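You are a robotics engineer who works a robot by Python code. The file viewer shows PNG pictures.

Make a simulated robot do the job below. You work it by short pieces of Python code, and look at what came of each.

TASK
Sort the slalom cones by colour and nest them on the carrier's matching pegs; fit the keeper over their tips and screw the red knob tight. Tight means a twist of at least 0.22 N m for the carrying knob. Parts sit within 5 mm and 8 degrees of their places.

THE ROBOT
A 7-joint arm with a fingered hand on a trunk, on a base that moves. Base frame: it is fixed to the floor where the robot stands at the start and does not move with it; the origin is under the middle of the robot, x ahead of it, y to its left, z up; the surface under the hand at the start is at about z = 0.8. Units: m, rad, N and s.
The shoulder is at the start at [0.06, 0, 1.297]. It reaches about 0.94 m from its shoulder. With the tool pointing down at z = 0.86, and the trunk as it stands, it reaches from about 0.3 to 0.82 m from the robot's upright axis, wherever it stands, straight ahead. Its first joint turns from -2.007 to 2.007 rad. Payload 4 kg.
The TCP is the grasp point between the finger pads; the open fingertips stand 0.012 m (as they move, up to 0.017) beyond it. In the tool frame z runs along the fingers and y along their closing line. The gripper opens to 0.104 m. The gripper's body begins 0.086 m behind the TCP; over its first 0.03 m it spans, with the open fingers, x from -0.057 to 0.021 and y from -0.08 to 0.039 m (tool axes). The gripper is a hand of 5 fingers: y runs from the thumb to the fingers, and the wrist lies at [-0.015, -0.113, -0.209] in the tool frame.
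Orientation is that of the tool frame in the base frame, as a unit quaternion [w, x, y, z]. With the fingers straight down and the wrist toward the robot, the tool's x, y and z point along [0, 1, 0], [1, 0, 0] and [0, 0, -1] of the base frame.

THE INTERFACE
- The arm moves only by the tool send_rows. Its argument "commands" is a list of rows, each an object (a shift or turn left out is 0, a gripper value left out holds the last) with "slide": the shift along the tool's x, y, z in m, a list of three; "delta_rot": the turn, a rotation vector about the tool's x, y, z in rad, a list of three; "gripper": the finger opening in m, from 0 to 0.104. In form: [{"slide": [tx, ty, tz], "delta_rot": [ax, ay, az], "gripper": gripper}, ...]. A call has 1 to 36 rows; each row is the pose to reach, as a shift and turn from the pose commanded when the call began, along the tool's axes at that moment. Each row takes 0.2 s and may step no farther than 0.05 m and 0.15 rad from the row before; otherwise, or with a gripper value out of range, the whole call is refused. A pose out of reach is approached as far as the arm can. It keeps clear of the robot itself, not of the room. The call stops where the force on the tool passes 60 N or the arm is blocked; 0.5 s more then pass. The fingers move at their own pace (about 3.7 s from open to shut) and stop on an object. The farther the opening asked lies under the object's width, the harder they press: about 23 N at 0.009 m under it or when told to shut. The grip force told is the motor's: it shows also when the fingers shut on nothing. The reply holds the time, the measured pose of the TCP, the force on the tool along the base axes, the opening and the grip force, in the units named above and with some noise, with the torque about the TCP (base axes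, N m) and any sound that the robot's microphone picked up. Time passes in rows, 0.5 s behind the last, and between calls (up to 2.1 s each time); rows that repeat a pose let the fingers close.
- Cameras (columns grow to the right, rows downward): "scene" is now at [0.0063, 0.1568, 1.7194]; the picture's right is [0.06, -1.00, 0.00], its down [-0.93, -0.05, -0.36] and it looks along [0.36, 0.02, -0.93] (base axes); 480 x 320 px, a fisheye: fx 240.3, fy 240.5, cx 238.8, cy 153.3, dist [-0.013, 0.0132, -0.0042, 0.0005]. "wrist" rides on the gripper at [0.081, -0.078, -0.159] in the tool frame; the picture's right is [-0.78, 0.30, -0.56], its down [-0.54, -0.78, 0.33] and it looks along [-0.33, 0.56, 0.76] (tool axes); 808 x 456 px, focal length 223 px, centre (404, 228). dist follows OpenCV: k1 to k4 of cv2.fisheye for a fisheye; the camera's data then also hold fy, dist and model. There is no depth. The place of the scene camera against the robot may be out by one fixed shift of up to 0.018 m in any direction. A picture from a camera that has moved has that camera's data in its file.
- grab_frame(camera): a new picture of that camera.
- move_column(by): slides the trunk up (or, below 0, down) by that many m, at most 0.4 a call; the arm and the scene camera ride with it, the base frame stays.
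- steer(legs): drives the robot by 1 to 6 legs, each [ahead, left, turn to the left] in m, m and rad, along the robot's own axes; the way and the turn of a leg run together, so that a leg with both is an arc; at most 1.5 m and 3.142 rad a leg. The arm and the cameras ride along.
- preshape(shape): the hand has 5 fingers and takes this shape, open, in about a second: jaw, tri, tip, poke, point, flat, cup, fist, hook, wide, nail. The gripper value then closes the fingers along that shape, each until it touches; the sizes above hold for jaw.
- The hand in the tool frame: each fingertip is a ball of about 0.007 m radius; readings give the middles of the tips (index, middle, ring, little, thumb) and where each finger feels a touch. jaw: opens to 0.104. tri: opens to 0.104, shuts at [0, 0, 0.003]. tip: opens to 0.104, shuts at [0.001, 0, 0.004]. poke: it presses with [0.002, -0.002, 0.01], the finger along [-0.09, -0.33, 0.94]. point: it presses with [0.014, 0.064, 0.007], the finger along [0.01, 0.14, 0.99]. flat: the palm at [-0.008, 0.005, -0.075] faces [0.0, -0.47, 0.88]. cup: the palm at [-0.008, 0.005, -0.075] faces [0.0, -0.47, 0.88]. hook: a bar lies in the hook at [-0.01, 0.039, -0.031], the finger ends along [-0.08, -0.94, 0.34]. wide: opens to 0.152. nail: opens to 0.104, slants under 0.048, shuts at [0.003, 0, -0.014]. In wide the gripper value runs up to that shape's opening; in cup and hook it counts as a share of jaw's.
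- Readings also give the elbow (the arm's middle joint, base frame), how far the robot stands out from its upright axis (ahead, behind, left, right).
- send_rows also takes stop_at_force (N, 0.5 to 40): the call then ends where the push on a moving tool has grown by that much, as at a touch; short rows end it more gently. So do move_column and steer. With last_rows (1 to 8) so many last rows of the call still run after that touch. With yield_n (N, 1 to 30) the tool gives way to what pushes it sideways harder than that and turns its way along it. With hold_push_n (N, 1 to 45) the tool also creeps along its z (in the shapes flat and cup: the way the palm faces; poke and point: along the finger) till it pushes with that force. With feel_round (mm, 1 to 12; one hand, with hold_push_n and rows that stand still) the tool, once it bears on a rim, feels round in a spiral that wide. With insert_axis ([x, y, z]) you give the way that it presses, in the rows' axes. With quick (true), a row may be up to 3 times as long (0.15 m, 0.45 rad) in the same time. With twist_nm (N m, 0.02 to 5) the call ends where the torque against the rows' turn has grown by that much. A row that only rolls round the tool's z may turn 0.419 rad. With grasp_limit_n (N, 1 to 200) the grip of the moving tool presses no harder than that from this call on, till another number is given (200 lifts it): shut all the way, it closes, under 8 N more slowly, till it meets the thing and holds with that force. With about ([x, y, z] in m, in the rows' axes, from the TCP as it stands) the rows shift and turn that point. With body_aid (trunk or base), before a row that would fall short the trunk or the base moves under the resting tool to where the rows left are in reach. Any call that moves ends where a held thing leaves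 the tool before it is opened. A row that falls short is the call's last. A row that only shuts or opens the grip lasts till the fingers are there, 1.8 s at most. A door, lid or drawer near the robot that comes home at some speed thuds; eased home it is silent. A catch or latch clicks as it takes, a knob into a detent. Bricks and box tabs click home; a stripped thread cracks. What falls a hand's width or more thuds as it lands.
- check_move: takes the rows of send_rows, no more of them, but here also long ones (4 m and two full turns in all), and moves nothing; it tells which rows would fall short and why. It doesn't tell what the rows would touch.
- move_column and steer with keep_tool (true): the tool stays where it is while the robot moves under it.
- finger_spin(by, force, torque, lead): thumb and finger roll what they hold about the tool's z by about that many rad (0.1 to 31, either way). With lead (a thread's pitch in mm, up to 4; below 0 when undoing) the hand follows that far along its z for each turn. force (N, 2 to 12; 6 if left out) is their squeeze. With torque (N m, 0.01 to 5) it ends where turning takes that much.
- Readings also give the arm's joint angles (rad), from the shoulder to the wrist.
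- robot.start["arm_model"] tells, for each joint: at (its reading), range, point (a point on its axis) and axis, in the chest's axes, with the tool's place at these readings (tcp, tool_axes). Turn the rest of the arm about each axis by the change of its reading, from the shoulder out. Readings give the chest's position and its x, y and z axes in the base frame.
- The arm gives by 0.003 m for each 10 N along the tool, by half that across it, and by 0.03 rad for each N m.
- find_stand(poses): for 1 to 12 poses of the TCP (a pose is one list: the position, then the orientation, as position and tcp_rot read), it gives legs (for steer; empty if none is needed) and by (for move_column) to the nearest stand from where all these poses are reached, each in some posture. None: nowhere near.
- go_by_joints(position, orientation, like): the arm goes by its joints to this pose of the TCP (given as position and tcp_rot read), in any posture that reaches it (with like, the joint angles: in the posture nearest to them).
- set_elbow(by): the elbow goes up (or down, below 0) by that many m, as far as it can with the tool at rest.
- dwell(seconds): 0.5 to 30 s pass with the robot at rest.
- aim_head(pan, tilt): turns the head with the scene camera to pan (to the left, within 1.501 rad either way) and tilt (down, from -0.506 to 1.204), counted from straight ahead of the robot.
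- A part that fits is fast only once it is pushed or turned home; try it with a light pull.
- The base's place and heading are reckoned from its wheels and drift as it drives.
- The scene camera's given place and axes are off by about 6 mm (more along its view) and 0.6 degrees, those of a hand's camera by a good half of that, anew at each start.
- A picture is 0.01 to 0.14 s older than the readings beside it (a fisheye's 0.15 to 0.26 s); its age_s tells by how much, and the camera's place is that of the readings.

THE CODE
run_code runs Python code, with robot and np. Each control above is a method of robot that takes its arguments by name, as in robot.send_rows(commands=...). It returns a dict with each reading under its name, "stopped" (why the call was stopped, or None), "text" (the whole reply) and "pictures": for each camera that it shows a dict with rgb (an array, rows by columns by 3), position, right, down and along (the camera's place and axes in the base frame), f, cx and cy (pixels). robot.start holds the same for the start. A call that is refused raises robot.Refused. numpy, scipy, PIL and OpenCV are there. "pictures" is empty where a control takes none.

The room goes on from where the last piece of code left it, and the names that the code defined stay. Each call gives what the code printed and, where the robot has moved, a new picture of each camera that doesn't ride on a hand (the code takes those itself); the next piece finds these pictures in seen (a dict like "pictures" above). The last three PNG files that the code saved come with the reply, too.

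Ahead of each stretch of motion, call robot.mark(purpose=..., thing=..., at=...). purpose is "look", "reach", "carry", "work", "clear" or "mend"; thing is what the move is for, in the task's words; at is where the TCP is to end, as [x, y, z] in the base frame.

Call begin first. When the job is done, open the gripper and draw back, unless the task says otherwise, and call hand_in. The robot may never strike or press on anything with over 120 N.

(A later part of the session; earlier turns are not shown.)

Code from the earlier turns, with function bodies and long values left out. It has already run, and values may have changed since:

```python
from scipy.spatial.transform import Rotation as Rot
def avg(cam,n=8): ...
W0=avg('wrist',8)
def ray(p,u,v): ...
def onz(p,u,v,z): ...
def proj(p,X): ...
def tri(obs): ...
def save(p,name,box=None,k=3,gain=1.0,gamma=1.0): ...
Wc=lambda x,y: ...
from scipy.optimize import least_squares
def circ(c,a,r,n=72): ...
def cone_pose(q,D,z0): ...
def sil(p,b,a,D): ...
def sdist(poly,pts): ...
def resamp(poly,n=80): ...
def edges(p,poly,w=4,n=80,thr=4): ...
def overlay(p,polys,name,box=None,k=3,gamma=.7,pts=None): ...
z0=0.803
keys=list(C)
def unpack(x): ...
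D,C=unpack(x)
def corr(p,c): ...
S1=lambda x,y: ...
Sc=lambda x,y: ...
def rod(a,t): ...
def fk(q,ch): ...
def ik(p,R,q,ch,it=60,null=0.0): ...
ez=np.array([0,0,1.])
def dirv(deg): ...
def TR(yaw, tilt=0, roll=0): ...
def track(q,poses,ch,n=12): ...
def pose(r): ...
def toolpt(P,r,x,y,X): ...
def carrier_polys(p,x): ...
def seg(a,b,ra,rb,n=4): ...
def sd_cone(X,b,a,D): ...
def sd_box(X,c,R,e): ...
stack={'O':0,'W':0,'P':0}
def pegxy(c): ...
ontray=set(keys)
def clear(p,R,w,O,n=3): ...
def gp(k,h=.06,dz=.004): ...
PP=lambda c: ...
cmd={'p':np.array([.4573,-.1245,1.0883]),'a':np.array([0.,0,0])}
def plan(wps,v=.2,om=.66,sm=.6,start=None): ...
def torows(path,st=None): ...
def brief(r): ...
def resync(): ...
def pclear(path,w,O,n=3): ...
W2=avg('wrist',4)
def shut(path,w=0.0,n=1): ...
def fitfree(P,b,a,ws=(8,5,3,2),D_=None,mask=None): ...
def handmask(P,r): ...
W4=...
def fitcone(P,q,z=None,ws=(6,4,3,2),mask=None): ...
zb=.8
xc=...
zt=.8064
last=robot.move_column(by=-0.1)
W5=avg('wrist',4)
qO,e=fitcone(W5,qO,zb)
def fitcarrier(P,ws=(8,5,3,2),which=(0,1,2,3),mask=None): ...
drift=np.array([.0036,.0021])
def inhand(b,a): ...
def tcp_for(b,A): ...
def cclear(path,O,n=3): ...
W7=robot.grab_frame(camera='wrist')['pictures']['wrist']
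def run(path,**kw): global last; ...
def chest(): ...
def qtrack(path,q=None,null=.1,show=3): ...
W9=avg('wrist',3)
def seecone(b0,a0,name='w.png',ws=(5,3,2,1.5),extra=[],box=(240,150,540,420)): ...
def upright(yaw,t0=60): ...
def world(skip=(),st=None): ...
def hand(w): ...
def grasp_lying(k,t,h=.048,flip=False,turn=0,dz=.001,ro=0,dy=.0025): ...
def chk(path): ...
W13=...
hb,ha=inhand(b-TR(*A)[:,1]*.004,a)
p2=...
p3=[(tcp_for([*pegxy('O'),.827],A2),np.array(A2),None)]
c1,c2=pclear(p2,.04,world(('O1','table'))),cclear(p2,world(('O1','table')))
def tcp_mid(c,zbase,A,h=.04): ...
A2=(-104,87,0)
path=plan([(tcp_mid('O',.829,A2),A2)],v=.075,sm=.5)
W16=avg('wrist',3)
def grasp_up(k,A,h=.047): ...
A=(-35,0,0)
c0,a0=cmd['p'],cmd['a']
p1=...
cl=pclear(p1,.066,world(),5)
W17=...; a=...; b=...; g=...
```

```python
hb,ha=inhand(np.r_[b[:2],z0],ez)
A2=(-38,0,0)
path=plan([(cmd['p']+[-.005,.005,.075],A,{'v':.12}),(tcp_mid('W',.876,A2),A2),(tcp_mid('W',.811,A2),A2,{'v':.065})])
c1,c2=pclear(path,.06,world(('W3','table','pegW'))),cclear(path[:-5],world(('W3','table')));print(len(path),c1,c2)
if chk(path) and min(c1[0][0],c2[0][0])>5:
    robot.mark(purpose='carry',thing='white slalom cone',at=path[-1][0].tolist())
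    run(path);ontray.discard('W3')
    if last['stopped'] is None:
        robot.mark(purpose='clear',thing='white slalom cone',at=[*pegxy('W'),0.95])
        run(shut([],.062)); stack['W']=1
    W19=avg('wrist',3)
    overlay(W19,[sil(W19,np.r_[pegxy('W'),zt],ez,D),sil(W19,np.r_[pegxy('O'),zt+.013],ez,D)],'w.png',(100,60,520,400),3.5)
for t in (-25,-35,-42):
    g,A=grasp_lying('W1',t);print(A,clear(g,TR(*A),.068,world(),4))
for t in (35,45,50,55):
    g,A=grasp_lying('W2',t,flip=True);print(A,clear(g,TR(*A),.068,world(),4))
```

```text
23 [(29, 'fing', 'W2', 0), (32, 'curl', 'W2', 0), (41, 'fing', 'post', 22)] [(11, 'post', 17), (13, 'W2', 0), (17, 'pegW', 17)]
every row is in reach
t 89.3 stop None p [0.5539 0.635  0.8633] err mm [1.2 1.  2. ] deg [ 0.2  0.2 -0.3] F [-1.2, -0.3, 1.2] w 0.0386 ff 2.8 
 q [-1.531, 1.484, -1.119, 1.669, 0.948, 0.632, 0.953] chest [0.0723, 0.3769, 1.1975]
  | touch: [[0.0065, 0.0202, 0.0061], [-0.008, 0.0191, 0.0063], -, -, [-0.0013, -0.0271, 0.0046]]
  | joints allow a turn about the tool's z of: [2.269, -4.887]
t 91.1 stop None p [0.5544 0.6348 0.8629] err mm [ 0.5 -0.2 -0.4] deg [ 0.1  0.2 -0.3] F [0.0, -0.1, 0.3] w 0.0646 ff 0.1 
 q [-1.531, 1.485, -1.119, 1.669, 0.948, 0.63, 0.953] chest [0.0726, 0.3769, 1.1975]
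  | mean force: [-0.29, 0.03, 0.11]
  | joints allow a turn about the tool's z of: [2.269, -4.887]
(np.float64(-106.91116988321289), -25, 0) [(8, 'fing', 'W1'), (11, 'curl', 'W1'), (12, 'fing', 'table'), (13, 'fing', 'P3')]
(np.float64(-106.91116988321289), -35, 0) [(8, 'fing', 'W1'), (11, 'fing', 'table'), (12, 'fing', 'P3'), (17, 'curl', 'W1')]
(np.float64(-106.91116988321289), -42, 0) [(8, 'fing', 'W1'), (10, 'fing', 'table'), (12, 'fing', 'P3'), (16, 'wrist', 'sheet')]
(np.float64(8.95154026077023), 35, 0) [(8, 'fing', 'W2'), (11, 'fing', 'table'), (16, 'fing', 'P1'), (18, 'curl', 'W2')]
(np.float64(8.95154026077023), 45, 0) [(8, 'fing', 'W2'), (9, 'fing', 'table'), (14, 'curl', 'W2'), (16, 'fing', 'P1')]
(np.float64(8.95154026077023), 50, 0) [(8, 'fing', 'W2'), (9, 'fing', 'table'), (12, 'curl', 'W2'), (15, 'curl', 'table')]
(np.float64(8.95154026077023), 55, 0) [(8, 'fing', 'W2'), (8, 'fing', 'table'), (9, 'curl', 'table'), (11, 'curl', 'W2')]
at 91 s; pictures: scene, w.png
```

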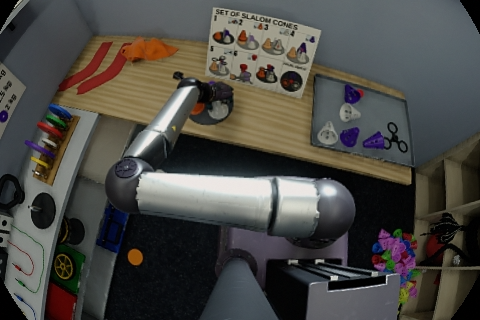

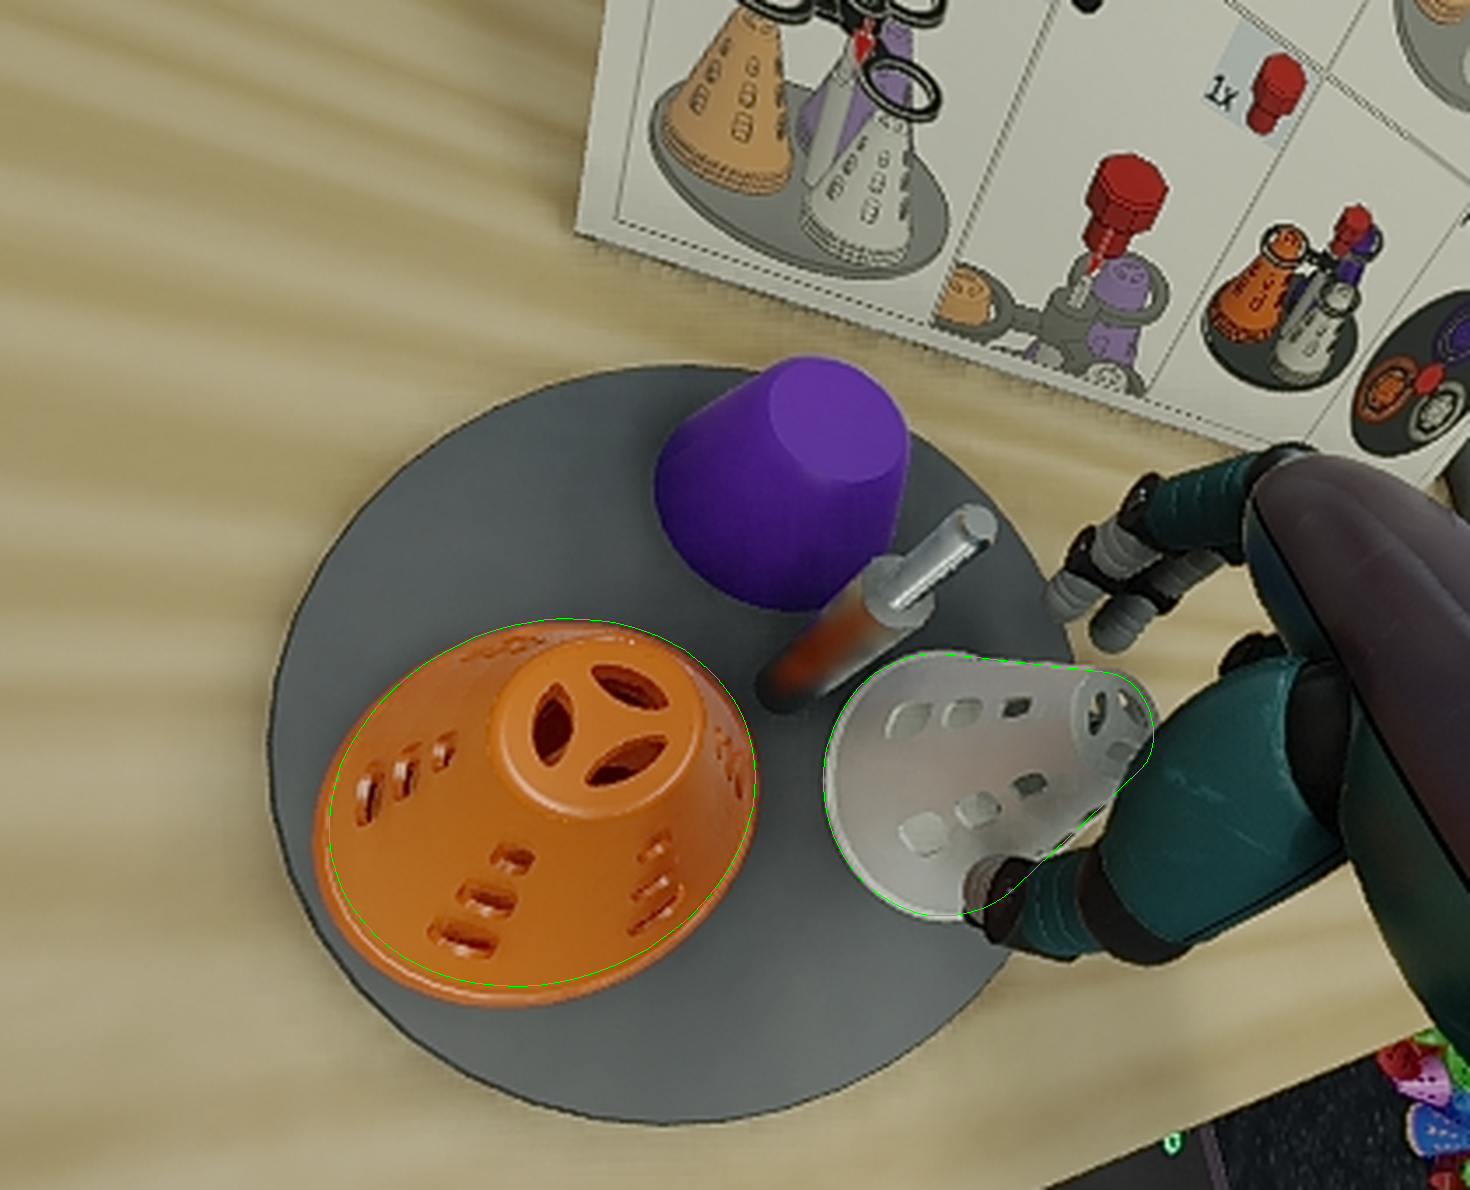

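```python
def set_hold(k,g,A,dy=-.003):
    global hb,ha
    b,a=cone_pose(C[k],D,z0);R=TR(*A);hb,ha=R.T@(b-g),R.T@a;hb[1]=dy
g,A=grasp_lying('W1',-36);set_hold('W1',g,A)
c0,a0=cmd['p'],cmd['a']
p1=plan([(c0+[0,-.003,.07],a0,{'v':.12,'g':.068}),(g+[.012,.02,.115],A),(g+[.008,0,.06],A,{'v':.1})])
A2=upright(-55);print(A2)
def carryW1(g): return plan([(g+[.012,0,.075],np.add(A,[1,3,0]),{'v':.12}),([.54,.42,.97],(-75,25,0)),(tcp_mid('W',.915,A2)+[0,-.03,0],np.add(A2,[0,-3,0])),(tcp_mid('W',.90,A2),A2,{'v':.1})],start={'p':g,'a':np.array(A)})
p2=carryW1(g);p3=[(tcp_mid('W',.822,A2),np.array(A2),None)]
cl=pclear(p1,.066,world(),4);print(len(p1),len(p2),cl,pclear(p2+p3,.06,world(('W1','pegW'))),cclear(p2,world(('W1','table'))))
if chk(p1+p2+p3) and cl[0][0]>4:
    robot.mark(purpose='reach',thing='white slalom cone',at=g.tolist())
    run(p1)
    W20=avg('wrist',3)
    q,e=fitcone(W20,C['W1'],mask=handmask(W20,last));print(q,q-C['W1'],e)
    overlay(W20,[sil(W20,*cone_pose(C[k],D,z0),D) for k in ('W2','P3')]+[sil(W20,*cone_pose(q,D,z0),D)],'w0.png',None,2)
```

```text
(-55, np.float64(72.28559691821934), np.float64(-1.4945660134336134e-11))
19 23 [(9, 'fing', 'pegW', 0), (20, 'curl', 'pegW', 0), (35, 'cam', 'sheet', 14), (35, 'fing', 'P3', 18)] [(15, 'fing', 'table', 0), (17, 'fing', 'P3', 0), (34, 'curl', 'table', 23)] [(12, 'post', 22), (18, 'rim', 0), (22, 'pegW', 19)]
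every row is in reach
t 95.4 stop None p [0.513  0.1973 0.8862] err mm [-1.3 -1.2 -1.9] deg [ 0.3 -0.  -0.1] F [-1.4, 0.4, -0.3] w 0.0712 ff 0.0 
 q [-0.454, 1.609, -1.23, 1.354, 0.656, 1.4, 0.993] chest [0.0735, 0.3755, 1.1978]
  | joints allow a turn about the tool's z of: [0.873, -3.84]
[ 0.4567  0.2193 -0.3013] [-0.0048  0.0046 -0.0061] 0.25943239722838074
at 95 s; pictures: scene, w0.png
```

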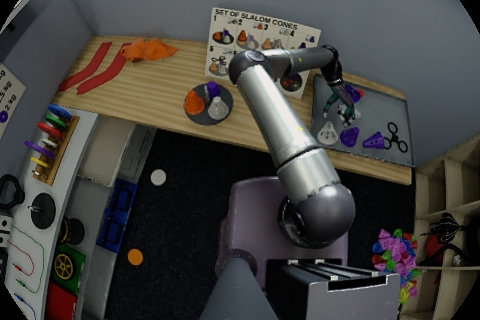

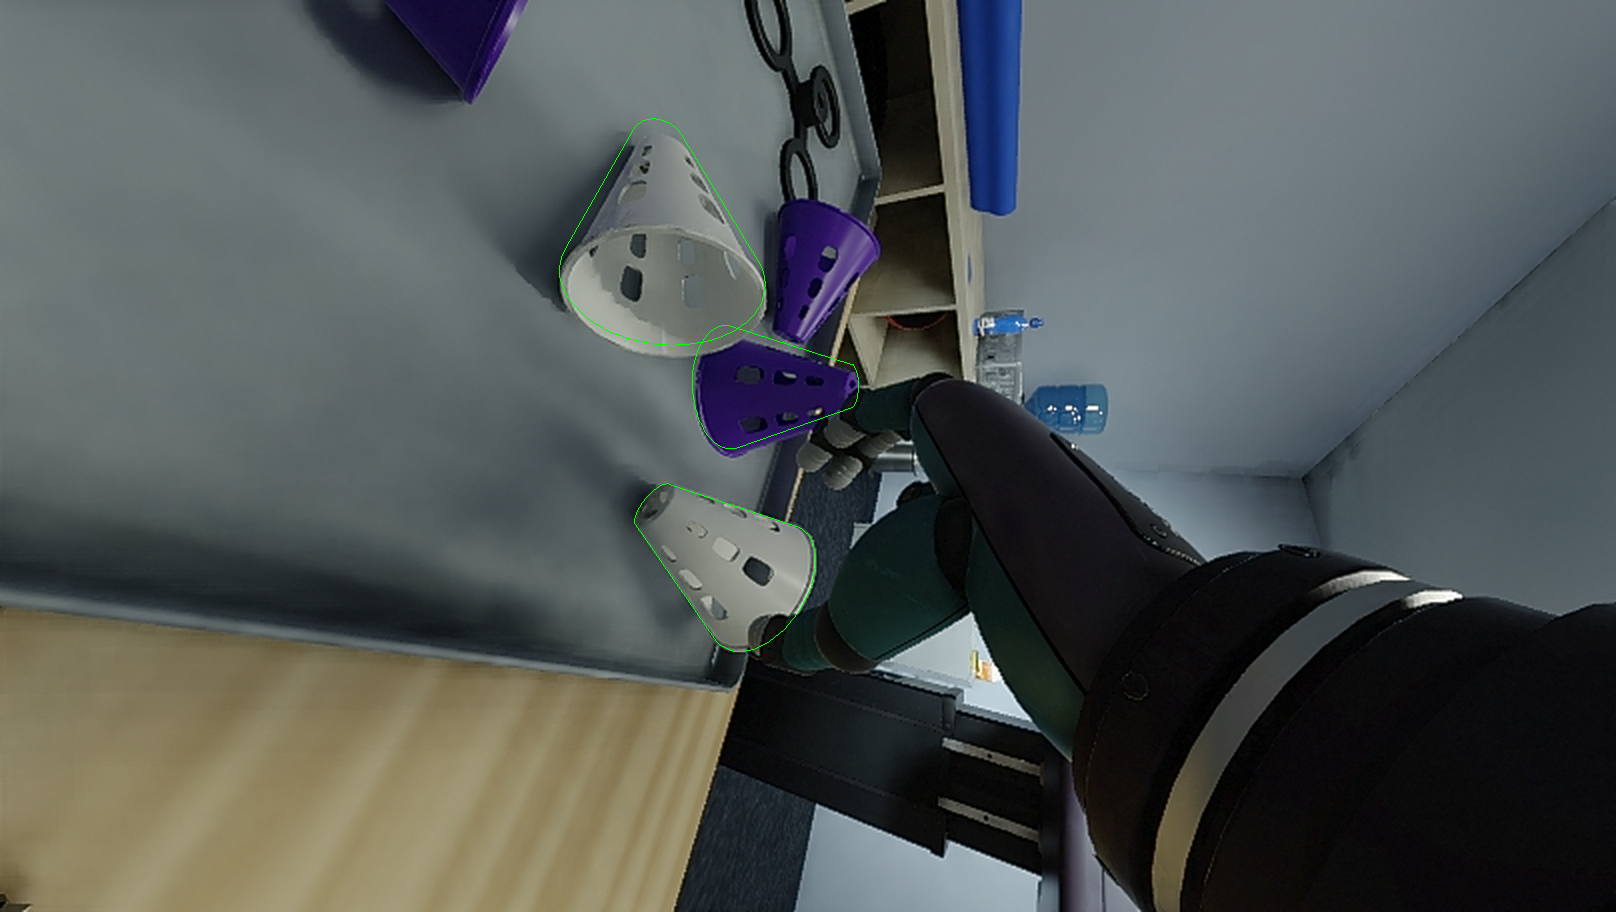

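```python
def wcorr(P,c):
    M=np.stack([P['right'],P['down'],P['along']],1);M2=M@Rot.from_rotvec(c[3:6]).as_matrix();q=dict(P)
    q['position']=np.array(P['position'])+M@c[:3];q['right'],q['down'],q['along']=M2.T;return q
C0=dict(C);C0['O3']=np.array([.6578,-.1729])+drift;C0['O3b']=qO
views=[(W0,0,['O1','O2','O3','W1','W2','W3','P1','P2','P3']),(W2,0,['O3','O2']),(W4,1,['O3b','W1','W3','P3','car']),(W5,2,['O3b','W3','W2','car']),(W7,2,['carW']),(W9,2,['O2','P2','P3']),(W13,2,['O1','W3']),(W17,2,['W3','P3','W1']),(W19,2,['carP']),(W20,2,['W1','W2','P3','P2'])]
obs=[]
for vi,(P,ph,ks) in enumerate(views):
    sh=np.r_[drift,0] if ph==0 else np.zeros(3);Pq=dict(P);Pq['position']=P['position']+sh
    for k in ks:
        if k.startswith('car'):
            wh={'car':(0,1,2,3),'carW':(1,3),'carP':(2,3)}[k];y,e=fitcarrier(Pq,which=wh,ws=(4,3,2))
            for i in wh:
                Q=carrier_polys(Pq,np.r_[y,xc[3:]])[i];E=edges(Pq,Q,2,60);obs.append((vi,i,E[np.abs(sdist(Q,E))<1.2]))
        else:
            z=zb if k=='O3b' else z0;q=C0[k].copy()
            if P is W20: q[:2]+=[-.0045,.0045]
            q,e=fitcone(Pq,q,z,ws=(5,3,2));Q=sil(Pq,*cone_pose(q,D,z),D);E=edges(Pq,Q,2.5,60);obs.append((vi,k,E[np.abs(sdist(Q,E))<1.5]))
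ks_=list(C0);nv=len(views)
def unp(x):
    i=0;o={}
    for n,l in [('c',6),('D',3),('z',2),('d0',3),('d1',3),('xc',9),('v',nv*6)]+[(k,len(C0[k])) for k in ks_]: o[n]=x[i:i+l];i+=l
    return o
def cam(o,vi):
    P,ph,_=views[vi];P={k:v for k,v in P.items() if k!='rgb'};P=wcorr(P,o['c']+o['v'][6*vi:6*vi+6])
    if ph<2: d=o['d%d'%ph];P=corr(P,np.r_[d[:2]+d[2]*np.array([-P['position'][1],P['position'][0]-.5]),0,0,0,d[2]])
    return P
def resB(x):
    o=unp(x);Ps=[cam(o,i) for i in range(nv)];R_=[]
    for vi,k,E in obs:
        if isinstance(k,int):
            cx,cy,th,Rp,R1,r1,H,Rd,zt_=o['xc']
            Q=sil(Ps[vi],np.array([cx,cy,o['z'][1]]),ez,[Rd,Rd,zt_-o['z'][1]]) if k==3 else sil(Ps[vi],np.array([cx+Rp*np.cos(th+k*2*np.pi/3),cy+Rp*np.sin(th+k*2*np.pi/3),zt_]),ez,[R1,r1,H])
        else: Q=sil(Ps[vi],*cone_pose(o[k],o['D'],o['z'][int(k=='O3b')]),o['D'])
        R_.append(sdist(Q,E)*.5)
    return np.concatenate(R_+[o['c']/np.r_[[.004]*3,[.007]*3],o['v']/np.tile([.0006]*3+[.002]*3,nv),[o['d0'][2]/.005,o['d1'][2]/.002]])
x=np.r_[np.zeros(6),D,z0,zb,drift,0,0,0,0,xc,np.zeros(nv*6),np.concatenate([C0[k] for k in ks_])]
r=least_squares(resB,x,x_scale=.01,max_nfev=12);o=unp(r.x)
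sg=unp(np.sqrt(np.diag(np.linalg.inv(r.jac.T@r.jac))))
for k in o:
    if k!='v': print(k,o[k],sg[k] if k in('c','z','xc') else '')
print(o['v'].reshape(-1,6)*1000,np.std(r.fun))
```

```text
c [ 0.     -0.0012 -0.0024  0.0011  0.0002  0.0038] [0.0013 0.0007 0.0009 0.0019 0.0021 0.0016]
D [0.0383 0.012  0.08  ] 
z [0.8044 0.8012] [0.0015 0.0022]
d0 [0.0025 0.0018 0.0029] 
d1 [ 0.0007 -0.0008  0.    ] 
xc [0.586  0.6835 1.9293 0.056  0.0344 0.0209 0.0441 0.0997 0.81  ] [0.0008 0.0007 0.003  0.0003 0.0002 0.0006 0.0012 0.0005 0.0021]
O1 [0.6941 0.1527 1.0877] 
P1 [0.6635 0.0764 0.0633] 
W2 [ 0.5819  0.1242 -1.4314] 
O2 [ 0.6051 -0.0053 -3.0037] 
W1 [ 0.4599  0.2181 -0.3031] 
P2 [ 0.4712 -0.0267  1.7915] 
W3 [0.6186 0.1831] 
P3 [0.4815 0.1103] 
O3 [ 0.6605 -0.1687] 
O3b [0.5327 0.4435] 
[[-0.026   0.1464 -0.2263 -0.5204 -1.1547 -0.8242]
 [ 0.0413 -0.1893  0.1594  0.2302  0.3625  0.534 ]
 [-0.0601  0.0095  0.0458 -0.1464  0.0281 -0.2296]
 [ 0.1285  0.2741 -0.095   0.2195 -0.1184 -0.7448]
 [ 0.2434 -0.1403  0.096   0.4558  1.1162 -0.262 ]
 [ 0.121  -0.0261  0.0216  0.1766  0.1038  0.1781]
 [-0.1829 -0.1734 -0.0384  0.4719 -0.2633  0.5226]
 [-0.2821  0.4368 -0.1735 -1.8626 -0.2628  0.893 ]
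 [-0.1038  0.0142  0.14    0.174   0.1045 -0.3705]
 [ 0.1216 -0.3781  0.0169  0.8886  0.1042  0.6155]] 0.23611886403312324
at 95 s; pictures: none, as the robot has not moved
```

```python
cw=o['c'].copy();D=o['D'].copy();z0,zb=o['z'];xc=o['xc'].copy();zt=xc[8];pitch=.0065;ztop=.921
for k in keys: C[k]=o[k].copy()
VC=[dict(cam(o,i),rgb=views[i][0]['rgb']) for i in range(nv)]
X,e=tri([(VC[0],30+1137/4,60+397/4),(VC[1],268/2,143/2)]);print('knob',X,e);knob=X[:2]
def wpic(n=3): return wcorr(avg('wrist',n),cw)
def seecone(b0,a0,name='w.png',ws=(4,3,2,1.5),extra=[],box=(240,150,600,456)):
    P=wpic(1)
    b,a,e,E=fitfree(P,b0,a0,ws=ws,mask=handmask(P,last));print('exp',b0,a0,'fit',b,a,round(e,2),'deg',round(np.degrees(np.arccos(min(1,a@a0))),1))
    overlay(P,[sil(P,b0,a0,D)]+[f(P) for f in extra],name,box,3,pts=E);return b,a,P
def stacksil(c): return lambda P:sil(P,np.r_[pegxy(c),zt+pitch*(stack[c]-1)],ez,D)
def held(): return last['stopped'] is None and .03<last['width']<.05
g,A=grasp_lying('W1',-36);set_hold('W1',g,A)
run(shut(plan([(g,A)],v=.08,sm=.4),0.0,2),grasp_limit_n=3);print(last['fingertips'])
p,R=pose(last);b,a,W21=seecone(p+R@hb,R@ha,'w0.png')
if held():
    robot.mark(purpose='carry',thing='white slalom cone',at=p3[0][0].tolist())
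    run(carryW1(cmd['p']));ontray.discard('W1')
    p,R=pose(last);b,a,W22=seecone(p+R@hb,R@ha,extra=[stacksil('W')])
```

```text
knob [0.6962 0.03   0.8392] [array([-0.2, -0.7]), array([1.3, 2.8])]
t 99.1 stop None p [0.5063 0.2014 0.8314] err mm [ 1.7 -0.1  1.8] deg [-0.  -0.  -0.2] F [-0.3, 0.7, -0.9] w 0.0385 ff 2.6 
 q [-0.445, 1.7, -1.175, 1.316, 0.712, 1.356, 1.056] chest [0.0731, 0.3747, 1.1965]
  | mean force: [0.08, -0.27, 0.07]
  | touch: [[0.008, 0.0133, 0.005], [-0.0098, 0.0185, 0.0057], -, -, [-0.0022, -0.0294, 0.0037]]
  | joints allow a turn about the tool's z of: [0.873, -3.84]
[[0.0089, 0.0191, 0.0042], [-0.0096, 0.0228, 0.0033], [-0.0248, -0.0074, -0.0603], [-0.0358, -0.0069, -0.0656], [0.0007, -0.0348, 0.0025]]
exp [0.4618 0.2186 0.8425] [ 0.9059 -0.2863 -0.3119] fit [0.4589 0.2228 0.8422] [ 0.8843 -0.3027 -0.3554] 0.29 deg 2.9
t 104.6 stop None p [0.5486 0.6376 0.948 ] err mm [-0.   2.3 -0.8] deg [-0.  -0.1 -0.2] F [0.6, -0.3, -0.3] w 0.0385 ff 3.0 
 q [-1.403, 1.248, -0.487, 2.056, 1.147, -0.934, 1.677] chest [0.0723, 0.3774, 1.1979]
  | touch: [[0.008, 0.013, 0.0052], [-0.0099, 0.0178, 0.0053], -, -, [-0.0017, -0.0292, 0.004]]
  | joints allow a turn about the tool's z of: [3.142, -1.222]
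exp [0.5505 0.6425 0.8992] [-0.0022  0.0002  1.    ] fit [0.5512 0.6461 0.8992] [-0.054  -0.0273  0.9982] 0.22 deg 3.4
at 105 s; pictures: scene, w0.png, w.png
```

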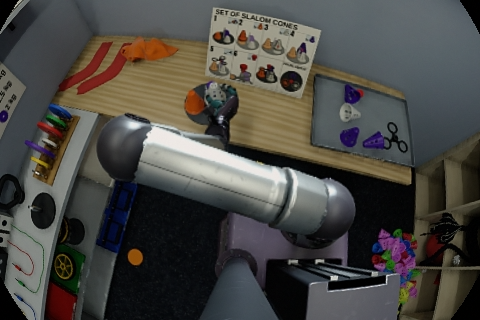

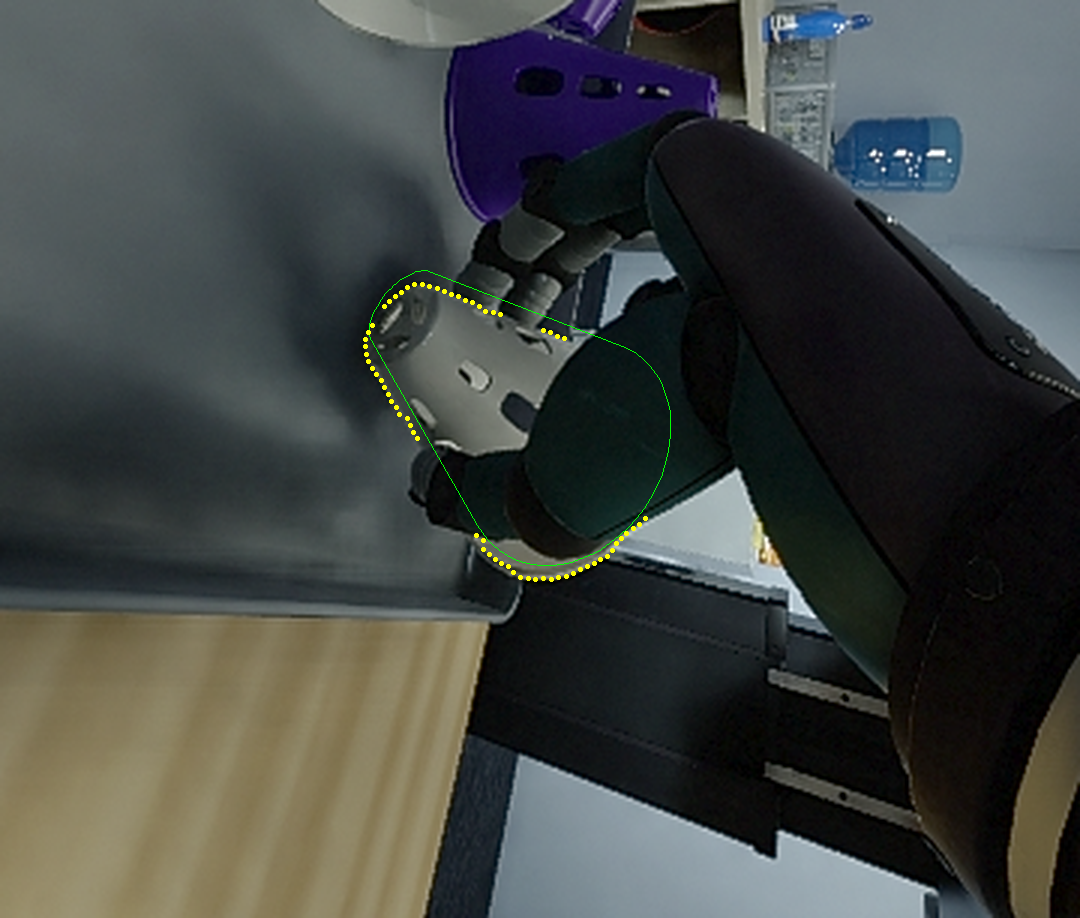

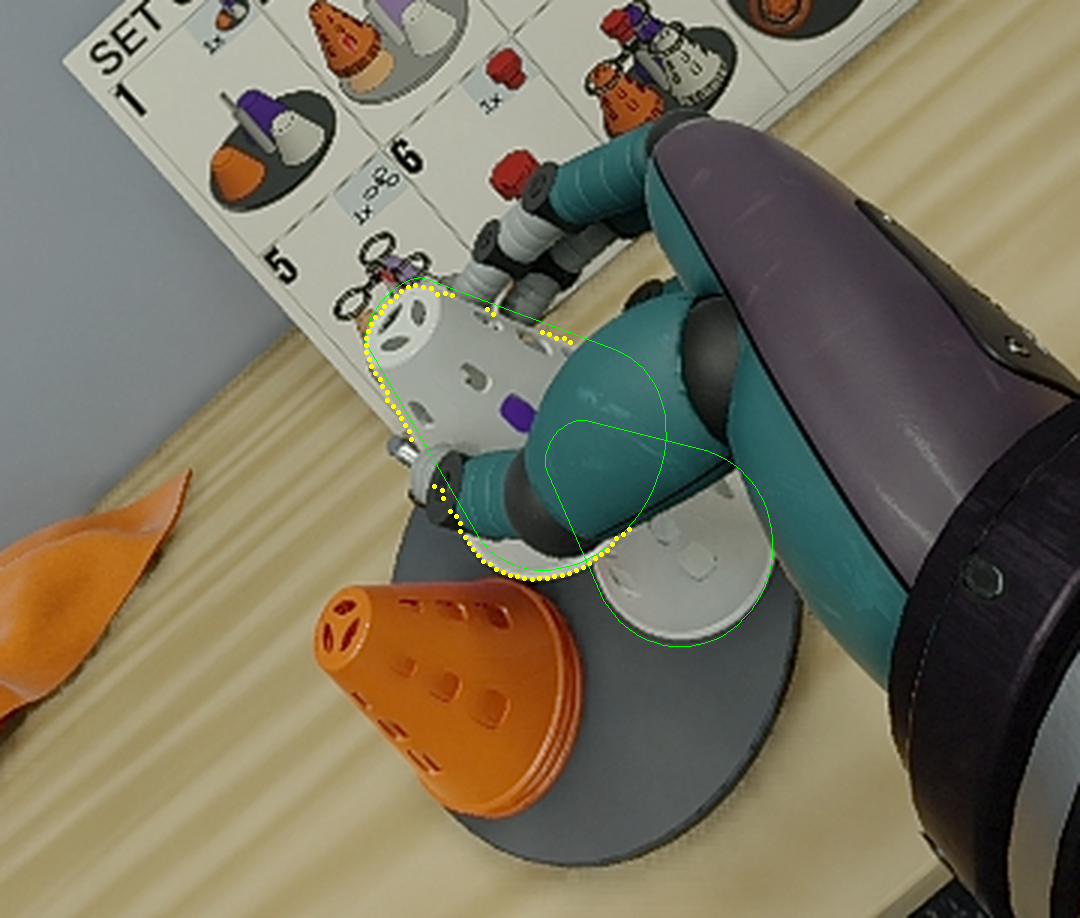

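```python
def place(c,zbase,A2,thing,w=.06):
    path=plan([(tcp_mid(c,zbase,A2),A2)],v=.075,sm=.5)
    cl=pclear(path,w,world(('peg'+c,)));print(cl);assert cl[0][0]>3 and chk(path)
    run(path);assert last['stopped'] is None
    robot.mark(purpose='clear',thing=thing,at=[*pegxy(c),0.96])
    run(shut([],w)); stack[c]+=1
    P=wpic();overlay(P,[stacksil(k)(P) for k in 'OWP' if stack[k]],'w.png',(200,120,600,456),3);return P
hb[1]=-.006
W23=place('W',.823,A2,'white slalom cone')
g,A=grasp_lying('W2',48,flip=True,dy=.004);set_hold('W2',g,A,-.004)
c0,a0=cmd['p'],cmd['a']
p1=plan([(c0+[-.025,-.025,.065],a0+[3,-3,0],{'v':.12,'g':.072}),([.56,.35,.97],(-20,56,0)),(g+[0,-.015,.12],A),(g+[.002,-.015,.055],A,{'v':.1})])
print(len(p1),pclear(p1,.07,world(),4))
for yw in (90,105,120):
    A2=upright(yw,-60);print(A2)
    def carryW2(g): return plan([(g+[0,0,.08],np.add(A,[2,-3,0]),{'v':.12}),([.57,.33,.98],(50,-8,0)),(tcp_mid('W',.922,A2)+[0,-.03,0],np.add(A2,[-2,3,0])),(tcp_mid('W',.907,A2),A2,{'v':.1})],start={'p':g,'a':np.array(A)})
    p2=carryW2(g);p3=[(tcp_mid('W',.829,A2),np.array(A2),None)]
    print(len(p2),pclear(p2+p3,.06,world(('W2','pegW'))),cclear(p2,world(('W2','table'))),pclear(p3,.06,world(('pegW',))))
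    chk(p1+[(g,np.array(A),None)]*2+p2+p3)
qtrack(p1+p2+p3,show=6)
```

```text
[(35, 'curl', 'table', 7), (41, 'palm', 'table', 7), (43, 'fing', 'post', 6)]
every row is in reach
t 106.5 stop None p [0.5494 0.6303 0.8723] err mm [-0.9 -2.6  0.5] deg [-0.  -0.1 -0.2] F [-0.6, 0.0, -0.2] w 0.0385 ff 3.4 
 q [-1.361, 1.466, -0.424, 1.909, 1.185, -0.983, 1.74] chest [0.0724, 0.3774, 1.1977]
  | touch: [[0.008, 0.0133, 0.0047], [-0.0096, 0.0181, 0.0047], -, -, [-0.0024, -0.0293, 0.004]]
  | joints allow a turn about the tool's z of: [2.967, -0.698]
t 107.8 stop None p [0.5495 0.6304 0.8724] err mm [0.1 0.1 0.1] deg [-0.1 -0.  -0.2] F [0.3, -0.5, 0.2] w 0.0596 ff 0.1 
 q [-1.361, 1.464, -0.424, 1.909, 1.185, -0.983, 1.74] chest [0.0724, 0.3774, 1.1977]
  | mean force: [-0.13, 0.07, -0.2]
  | joints allow a turn about the tool's z of: [2.967, -0.698]
23 [(8, 'fing', 'pegW', 0), (25, 'curl', 'pegW', 0), (30, 'fing', 'P1', 22), (37, 'fing', 'W2', 22)]
(90, np.float64(-60.22422464212773), np.float64(3.214203259428583e-14))
25 [(15, 'fing', 'table', 0), (19, 'fing', 'post', 25), (20, 'fing', 'P1', 0)] [(11, 'post', 24), (21, 'pegW', 21), (34, 'P3', 0)] [(19, 'fing', 'post', 0), (27, 'fing', 'pegO', 0)]
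every row is in reach
(105, np.float64(-60.22422464201352), np.float64(-4.2129617395783515e-10))
27 [(15, 'fing', 'table', 0), (20, 'fing', 'P1', 0), (29, 'fing', 'post', 27)] [(11, 'post', 26), (20, 'pegW', 23), (34, 'P3', 0)] [(29, 'fing', 'post', 0), (33, 'fing', 'pegO', 0)]
every row is in reach
(120, np.float64(-60.22422464143604), np.float64(-8.041108296778408e-10))
28 [(15, 'fing', 'table', 0), (20, 'fing', 'P1', 0), (40, 'curl', 'P1', 2)] [(11, 'post', 27), (20, 'pegW', 24), (34, 'P3', 0)] [(40, 'fing', 'pegO', 0), (40, 'fing', 'post', 0)]
every row is in reach
0 [-1.33  1.45 -0.4   1.93  1.15 -1.01  1.74] 0.0
6 [-1.    1.3  -0.58  2.37  0.31 -1.38  2.02] 0.0
12 [-0.06  1.33 -0.98  1.91 -0.93 -1.8   1.79] 0.0
18 [ 0.64  1.44 -0.68  0.9  -1.54 -1.7   1.87] 0.0
24 [ 0.71  1.58 -0.51  0.78 -1.64 -1.56  1.81] 0.0
30 [ 0.39  1.11 -0.55  1.4  -1.79 -1.34  1.39] 0.0
36 [-0.11  0.67 -0.53  2.01 -1.6  -0.84  0.62] 0.0
42 [-0.33  0.64 -0.36  2.21 -1.14 -0.88 -0.37] 0.0
48 [-0.39  0.87 -0.2   2.11 -1.05 -1.18 -0.97] 0.0
51 [-0.36  1.14 -0.13  1.97 -0.96 -1.24 -1.14] 0.0
at 108 s; pictures: scene, w.png
```

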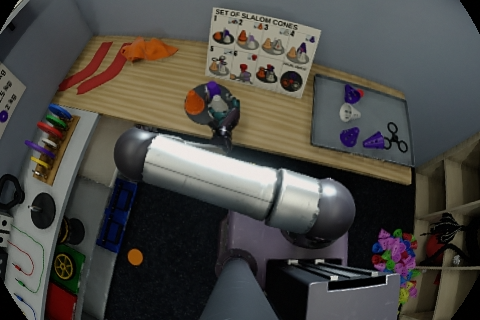

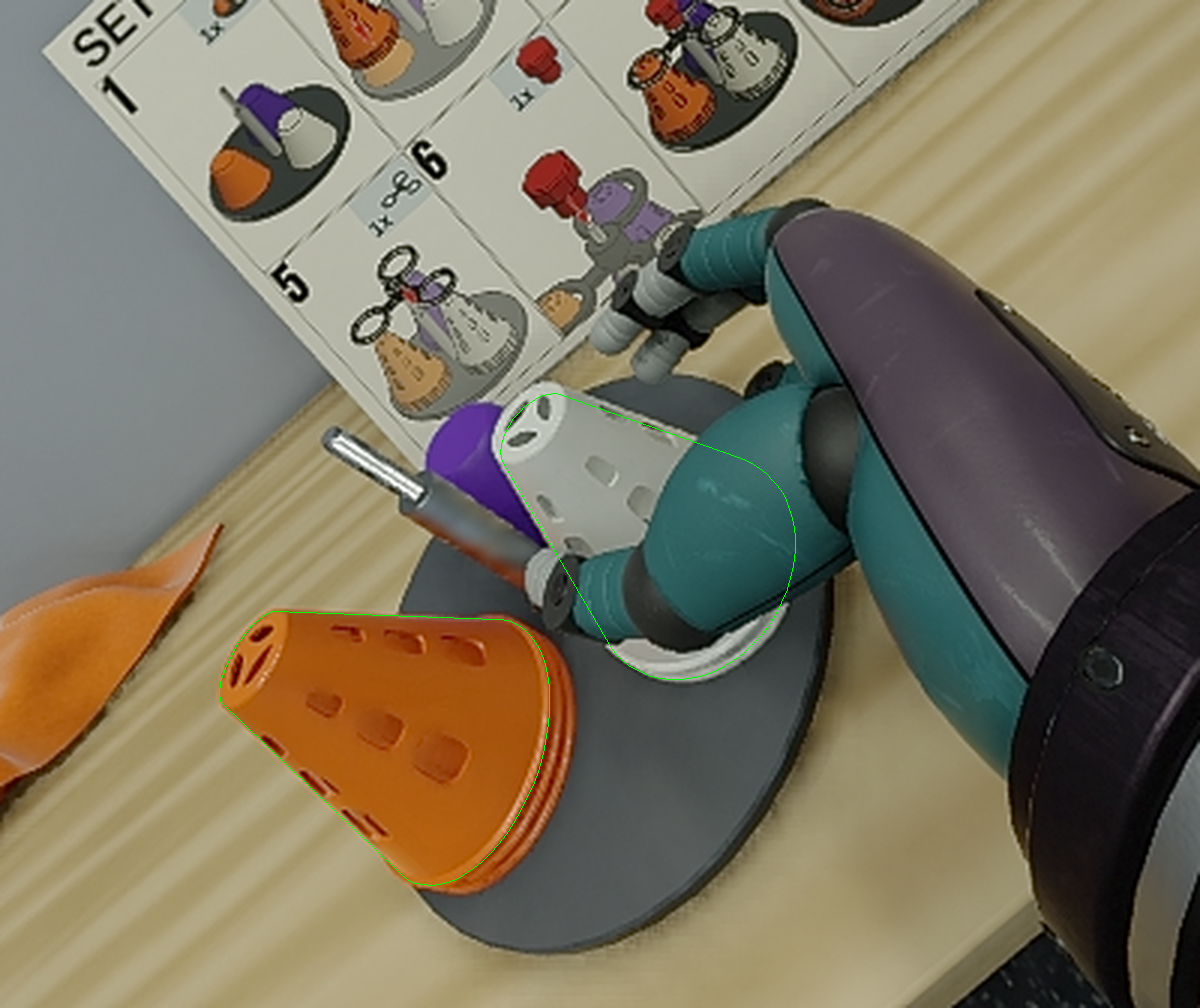

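```python
robot.mark(purpose='reach',thing='white slalom cone',at=g.tolist())
run(p1)
W24=wpic()
q,e=fitcone(W24,C['W2'],mask=handmask(W24,last));print(q,q-C['W2'],e)
overlay(W24,[sil(W24,*cone_pose(C[k],D,z0),D) for k in ('P1','P2','P3')]+[sil(W24,*cone_pose(q,D,z0),D)],'w0.png',None,2)
if last['stopped'] is None and np.linalg.norm((q-C['W2'])[:2])<.005 and abs(q[2]-C['W2'][2])<.06:
    C['W2']=q;g,A=grasp_lying('W2',48,h=.046,flip=True,dy=.004);set_hold('W2',g,A,-.004)
    run(shut(plan([(g,A)],v=.08,sm=.4),0.0,2),grasp_limit_n=3);print(last['fingertips'])
    p,R=pose(last);b,a,W25=seecone(p+R@hb,R@ha)
```

```text
t 113.5 stop None p [0.5954 0.0644 0.8833] err mm [ 0.9  2.4 -0.8] deg [ 0.1 -0.1 -0.3] F [0.4, 0.9, -1.1] w 0.0708 ff 0.1 
 q [0.593, 1.613, -0.901, 0.824, -1.274, -1.761, 1.866] chest [0.073, 0.374, 1.1977]
  | joints allow a turn about the tool's z of: [1.222, -0.524]
[ 0.5824  0.124  -1.4264] [ 0.0005 -0.0002  0.005 ] 0.245691205038836
t 117.3 stop None p [0.5917 0.0776 0.8297] err mm [-1.3 -1.1 -0. ] deg [0.2 0.1 0. ] F [0.1, -0.1, 0.0] w 0.0405 ff 2.8 
 q [0.602, 1.707, -0.873, 0.77, -1.258, -1.707, 1.827] chest [0.073, 0.374, 1.1977]
  | mean force: [0.01, 0.04, -0.36]
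  | touch: [[0.0099, 0.0218, 0.0046], [-0.0064, 0.017, 0.0046], -, -, [0.0014, -0.0268, 0.0039]]
  | joints allow a turn about the tool's z of: [1.222, -0.349]
[[0.0087, 0.0266, 0.0044], [-0.0086, 0.0219, 0.0044], [-0.0252, -0.0069, -0.0599], [-0.0356, -0.0069, -0.0663], [0.0004, -0.0331, 0.0026]]
exp [0.5811 0.1228 0.8409] [ 0.1364 -0.9387 -0.3164] fit [0.5817 0.1251 0.8395] [ 0.1397 -0.9403 -0.3102] 0.19 deg 0.4
at 117 s; pictures: scene, w0.png, w.png
```

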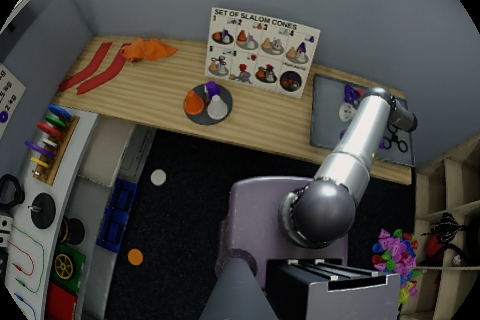

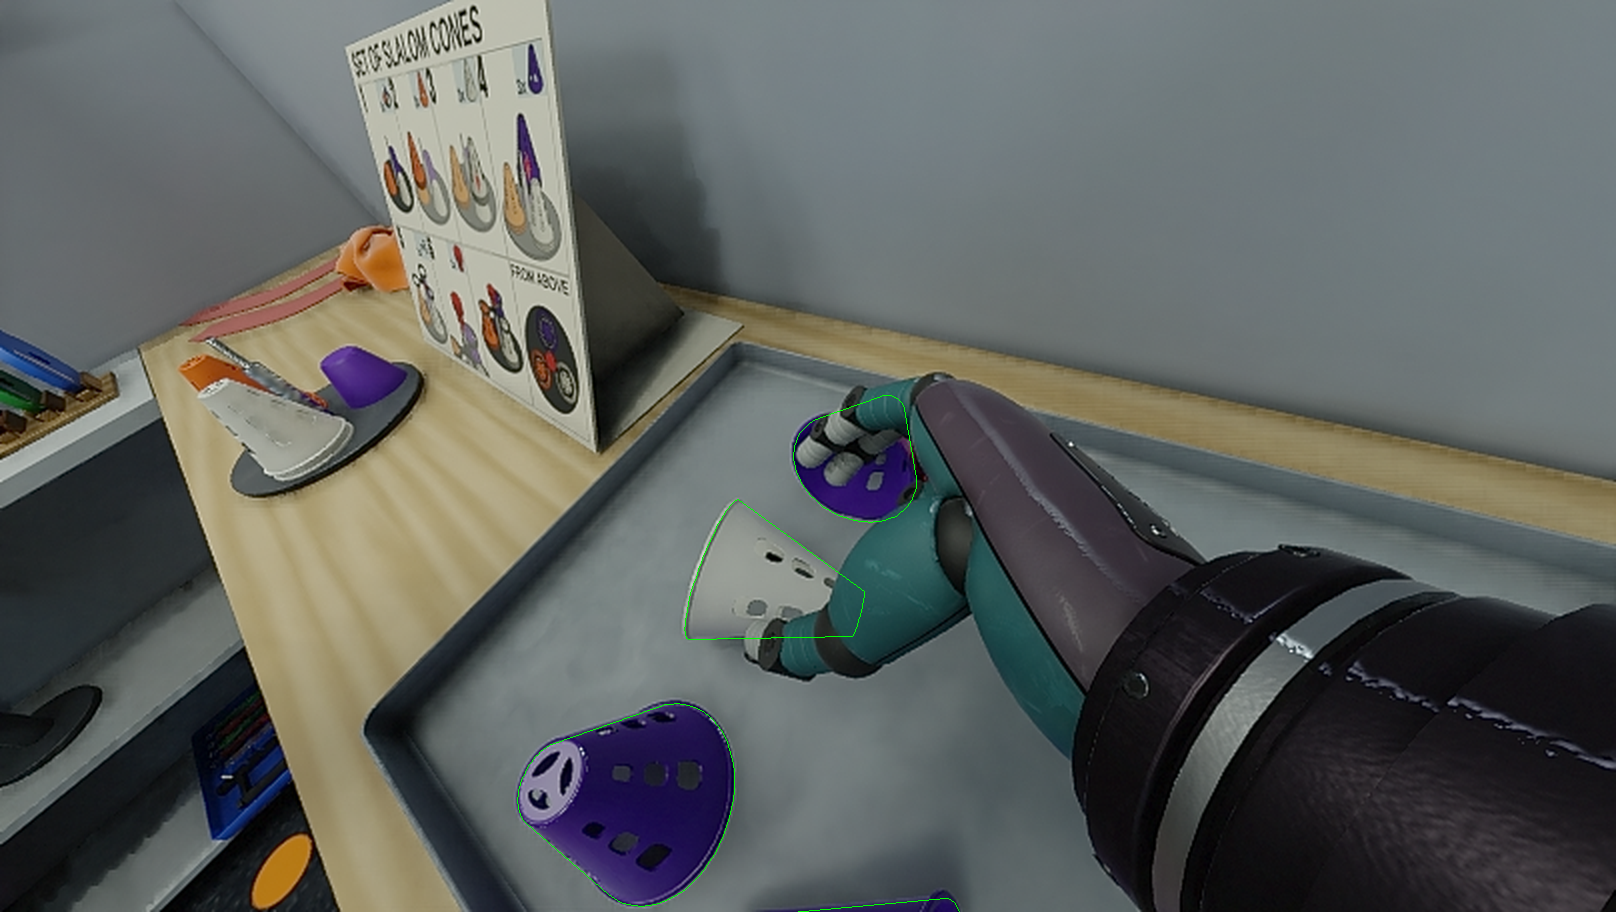

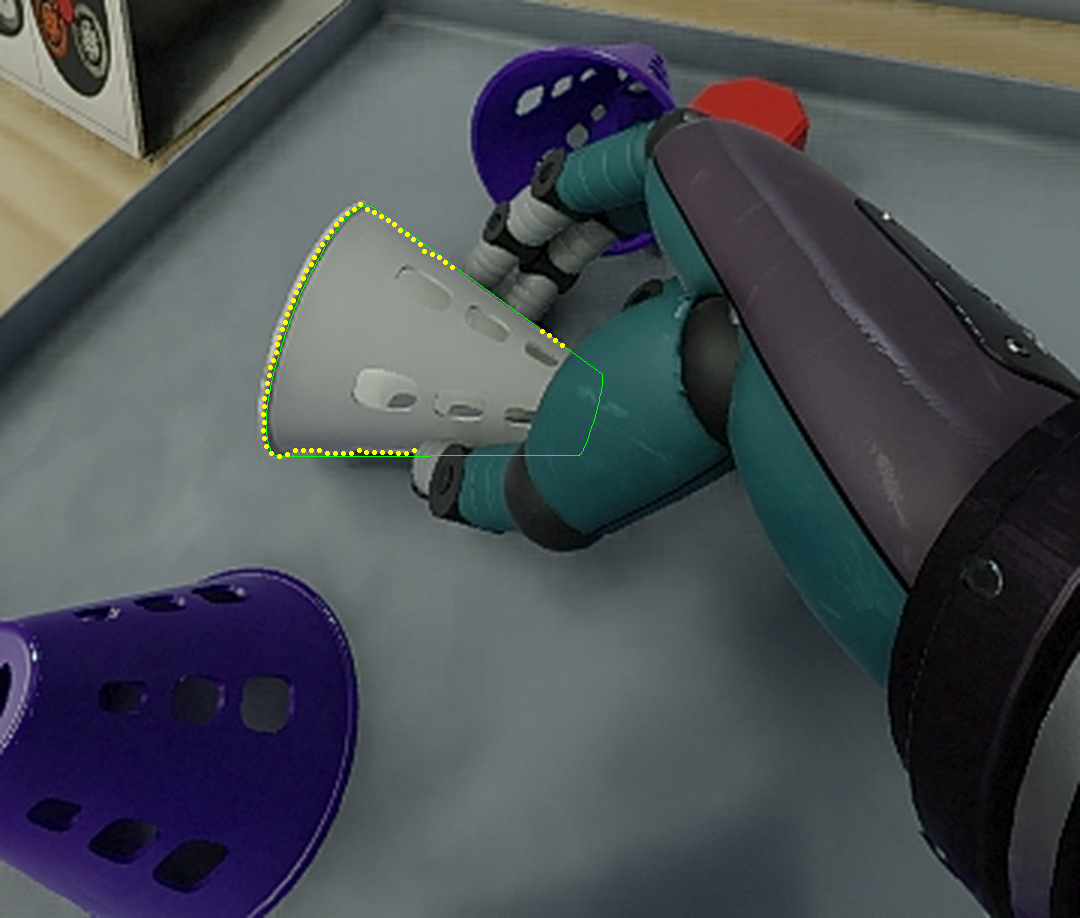

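```python
hb,ha=inhand(b,a);A2=upright(100,-60);print(A2)
p2=carryW2(cmd['p']);c2=cclear(p2,world(('W2','table')));print(c2)
assert c2[0][0]>5
robot.mark(purpose='carry',thing='white slalom cone',at=tcp_mid('W',.829,A2).tolist())
run(p2);ontray.discard('W2')
p,R=pose(last);b,a,W26=seecone(p+R@hb,R@ha,extra=[stacksil('W'),stacksil('O')],box=(100,0,520,400))
```

```text
(100, np.float64(-60.07239593767505), np.float64(-0.3457610418707221))
[(12, 'post', 25), (20, 'pegW', 22), (34, 'P3', 0)]
t 123.8 stop None p [0.545  0.6414 0.9569] err mm [ 0.7 -0.7  0.8] deg [-0.   0.   0.3] F [0.1, 0.5, 0.0] w 0.0409 ff 2.8 
 q [-1.375, 1.379, -0.995, 2.206, -0.227, -1.473, -0.248] chest [0.0723, 0.3764, 1.1975]
  | touch: [[0.0102, 0.0217, 0.0049], [-0.0074, 0.0163, 0.0049], -, -, [0.0018, -0.0272, 0.0039]]
  | joints allow a turn about the tool's z of: [6.283, -1.92]
exp [0.5511 0.6395 0.9078] [0.0004 0.0007 1.    ] fit [0.5538 0.6408 0.9089] [-0.0438 -0.0349  0.9984] 0.23 deg 3.3
at 124 s; pictures: scene, w.png
```

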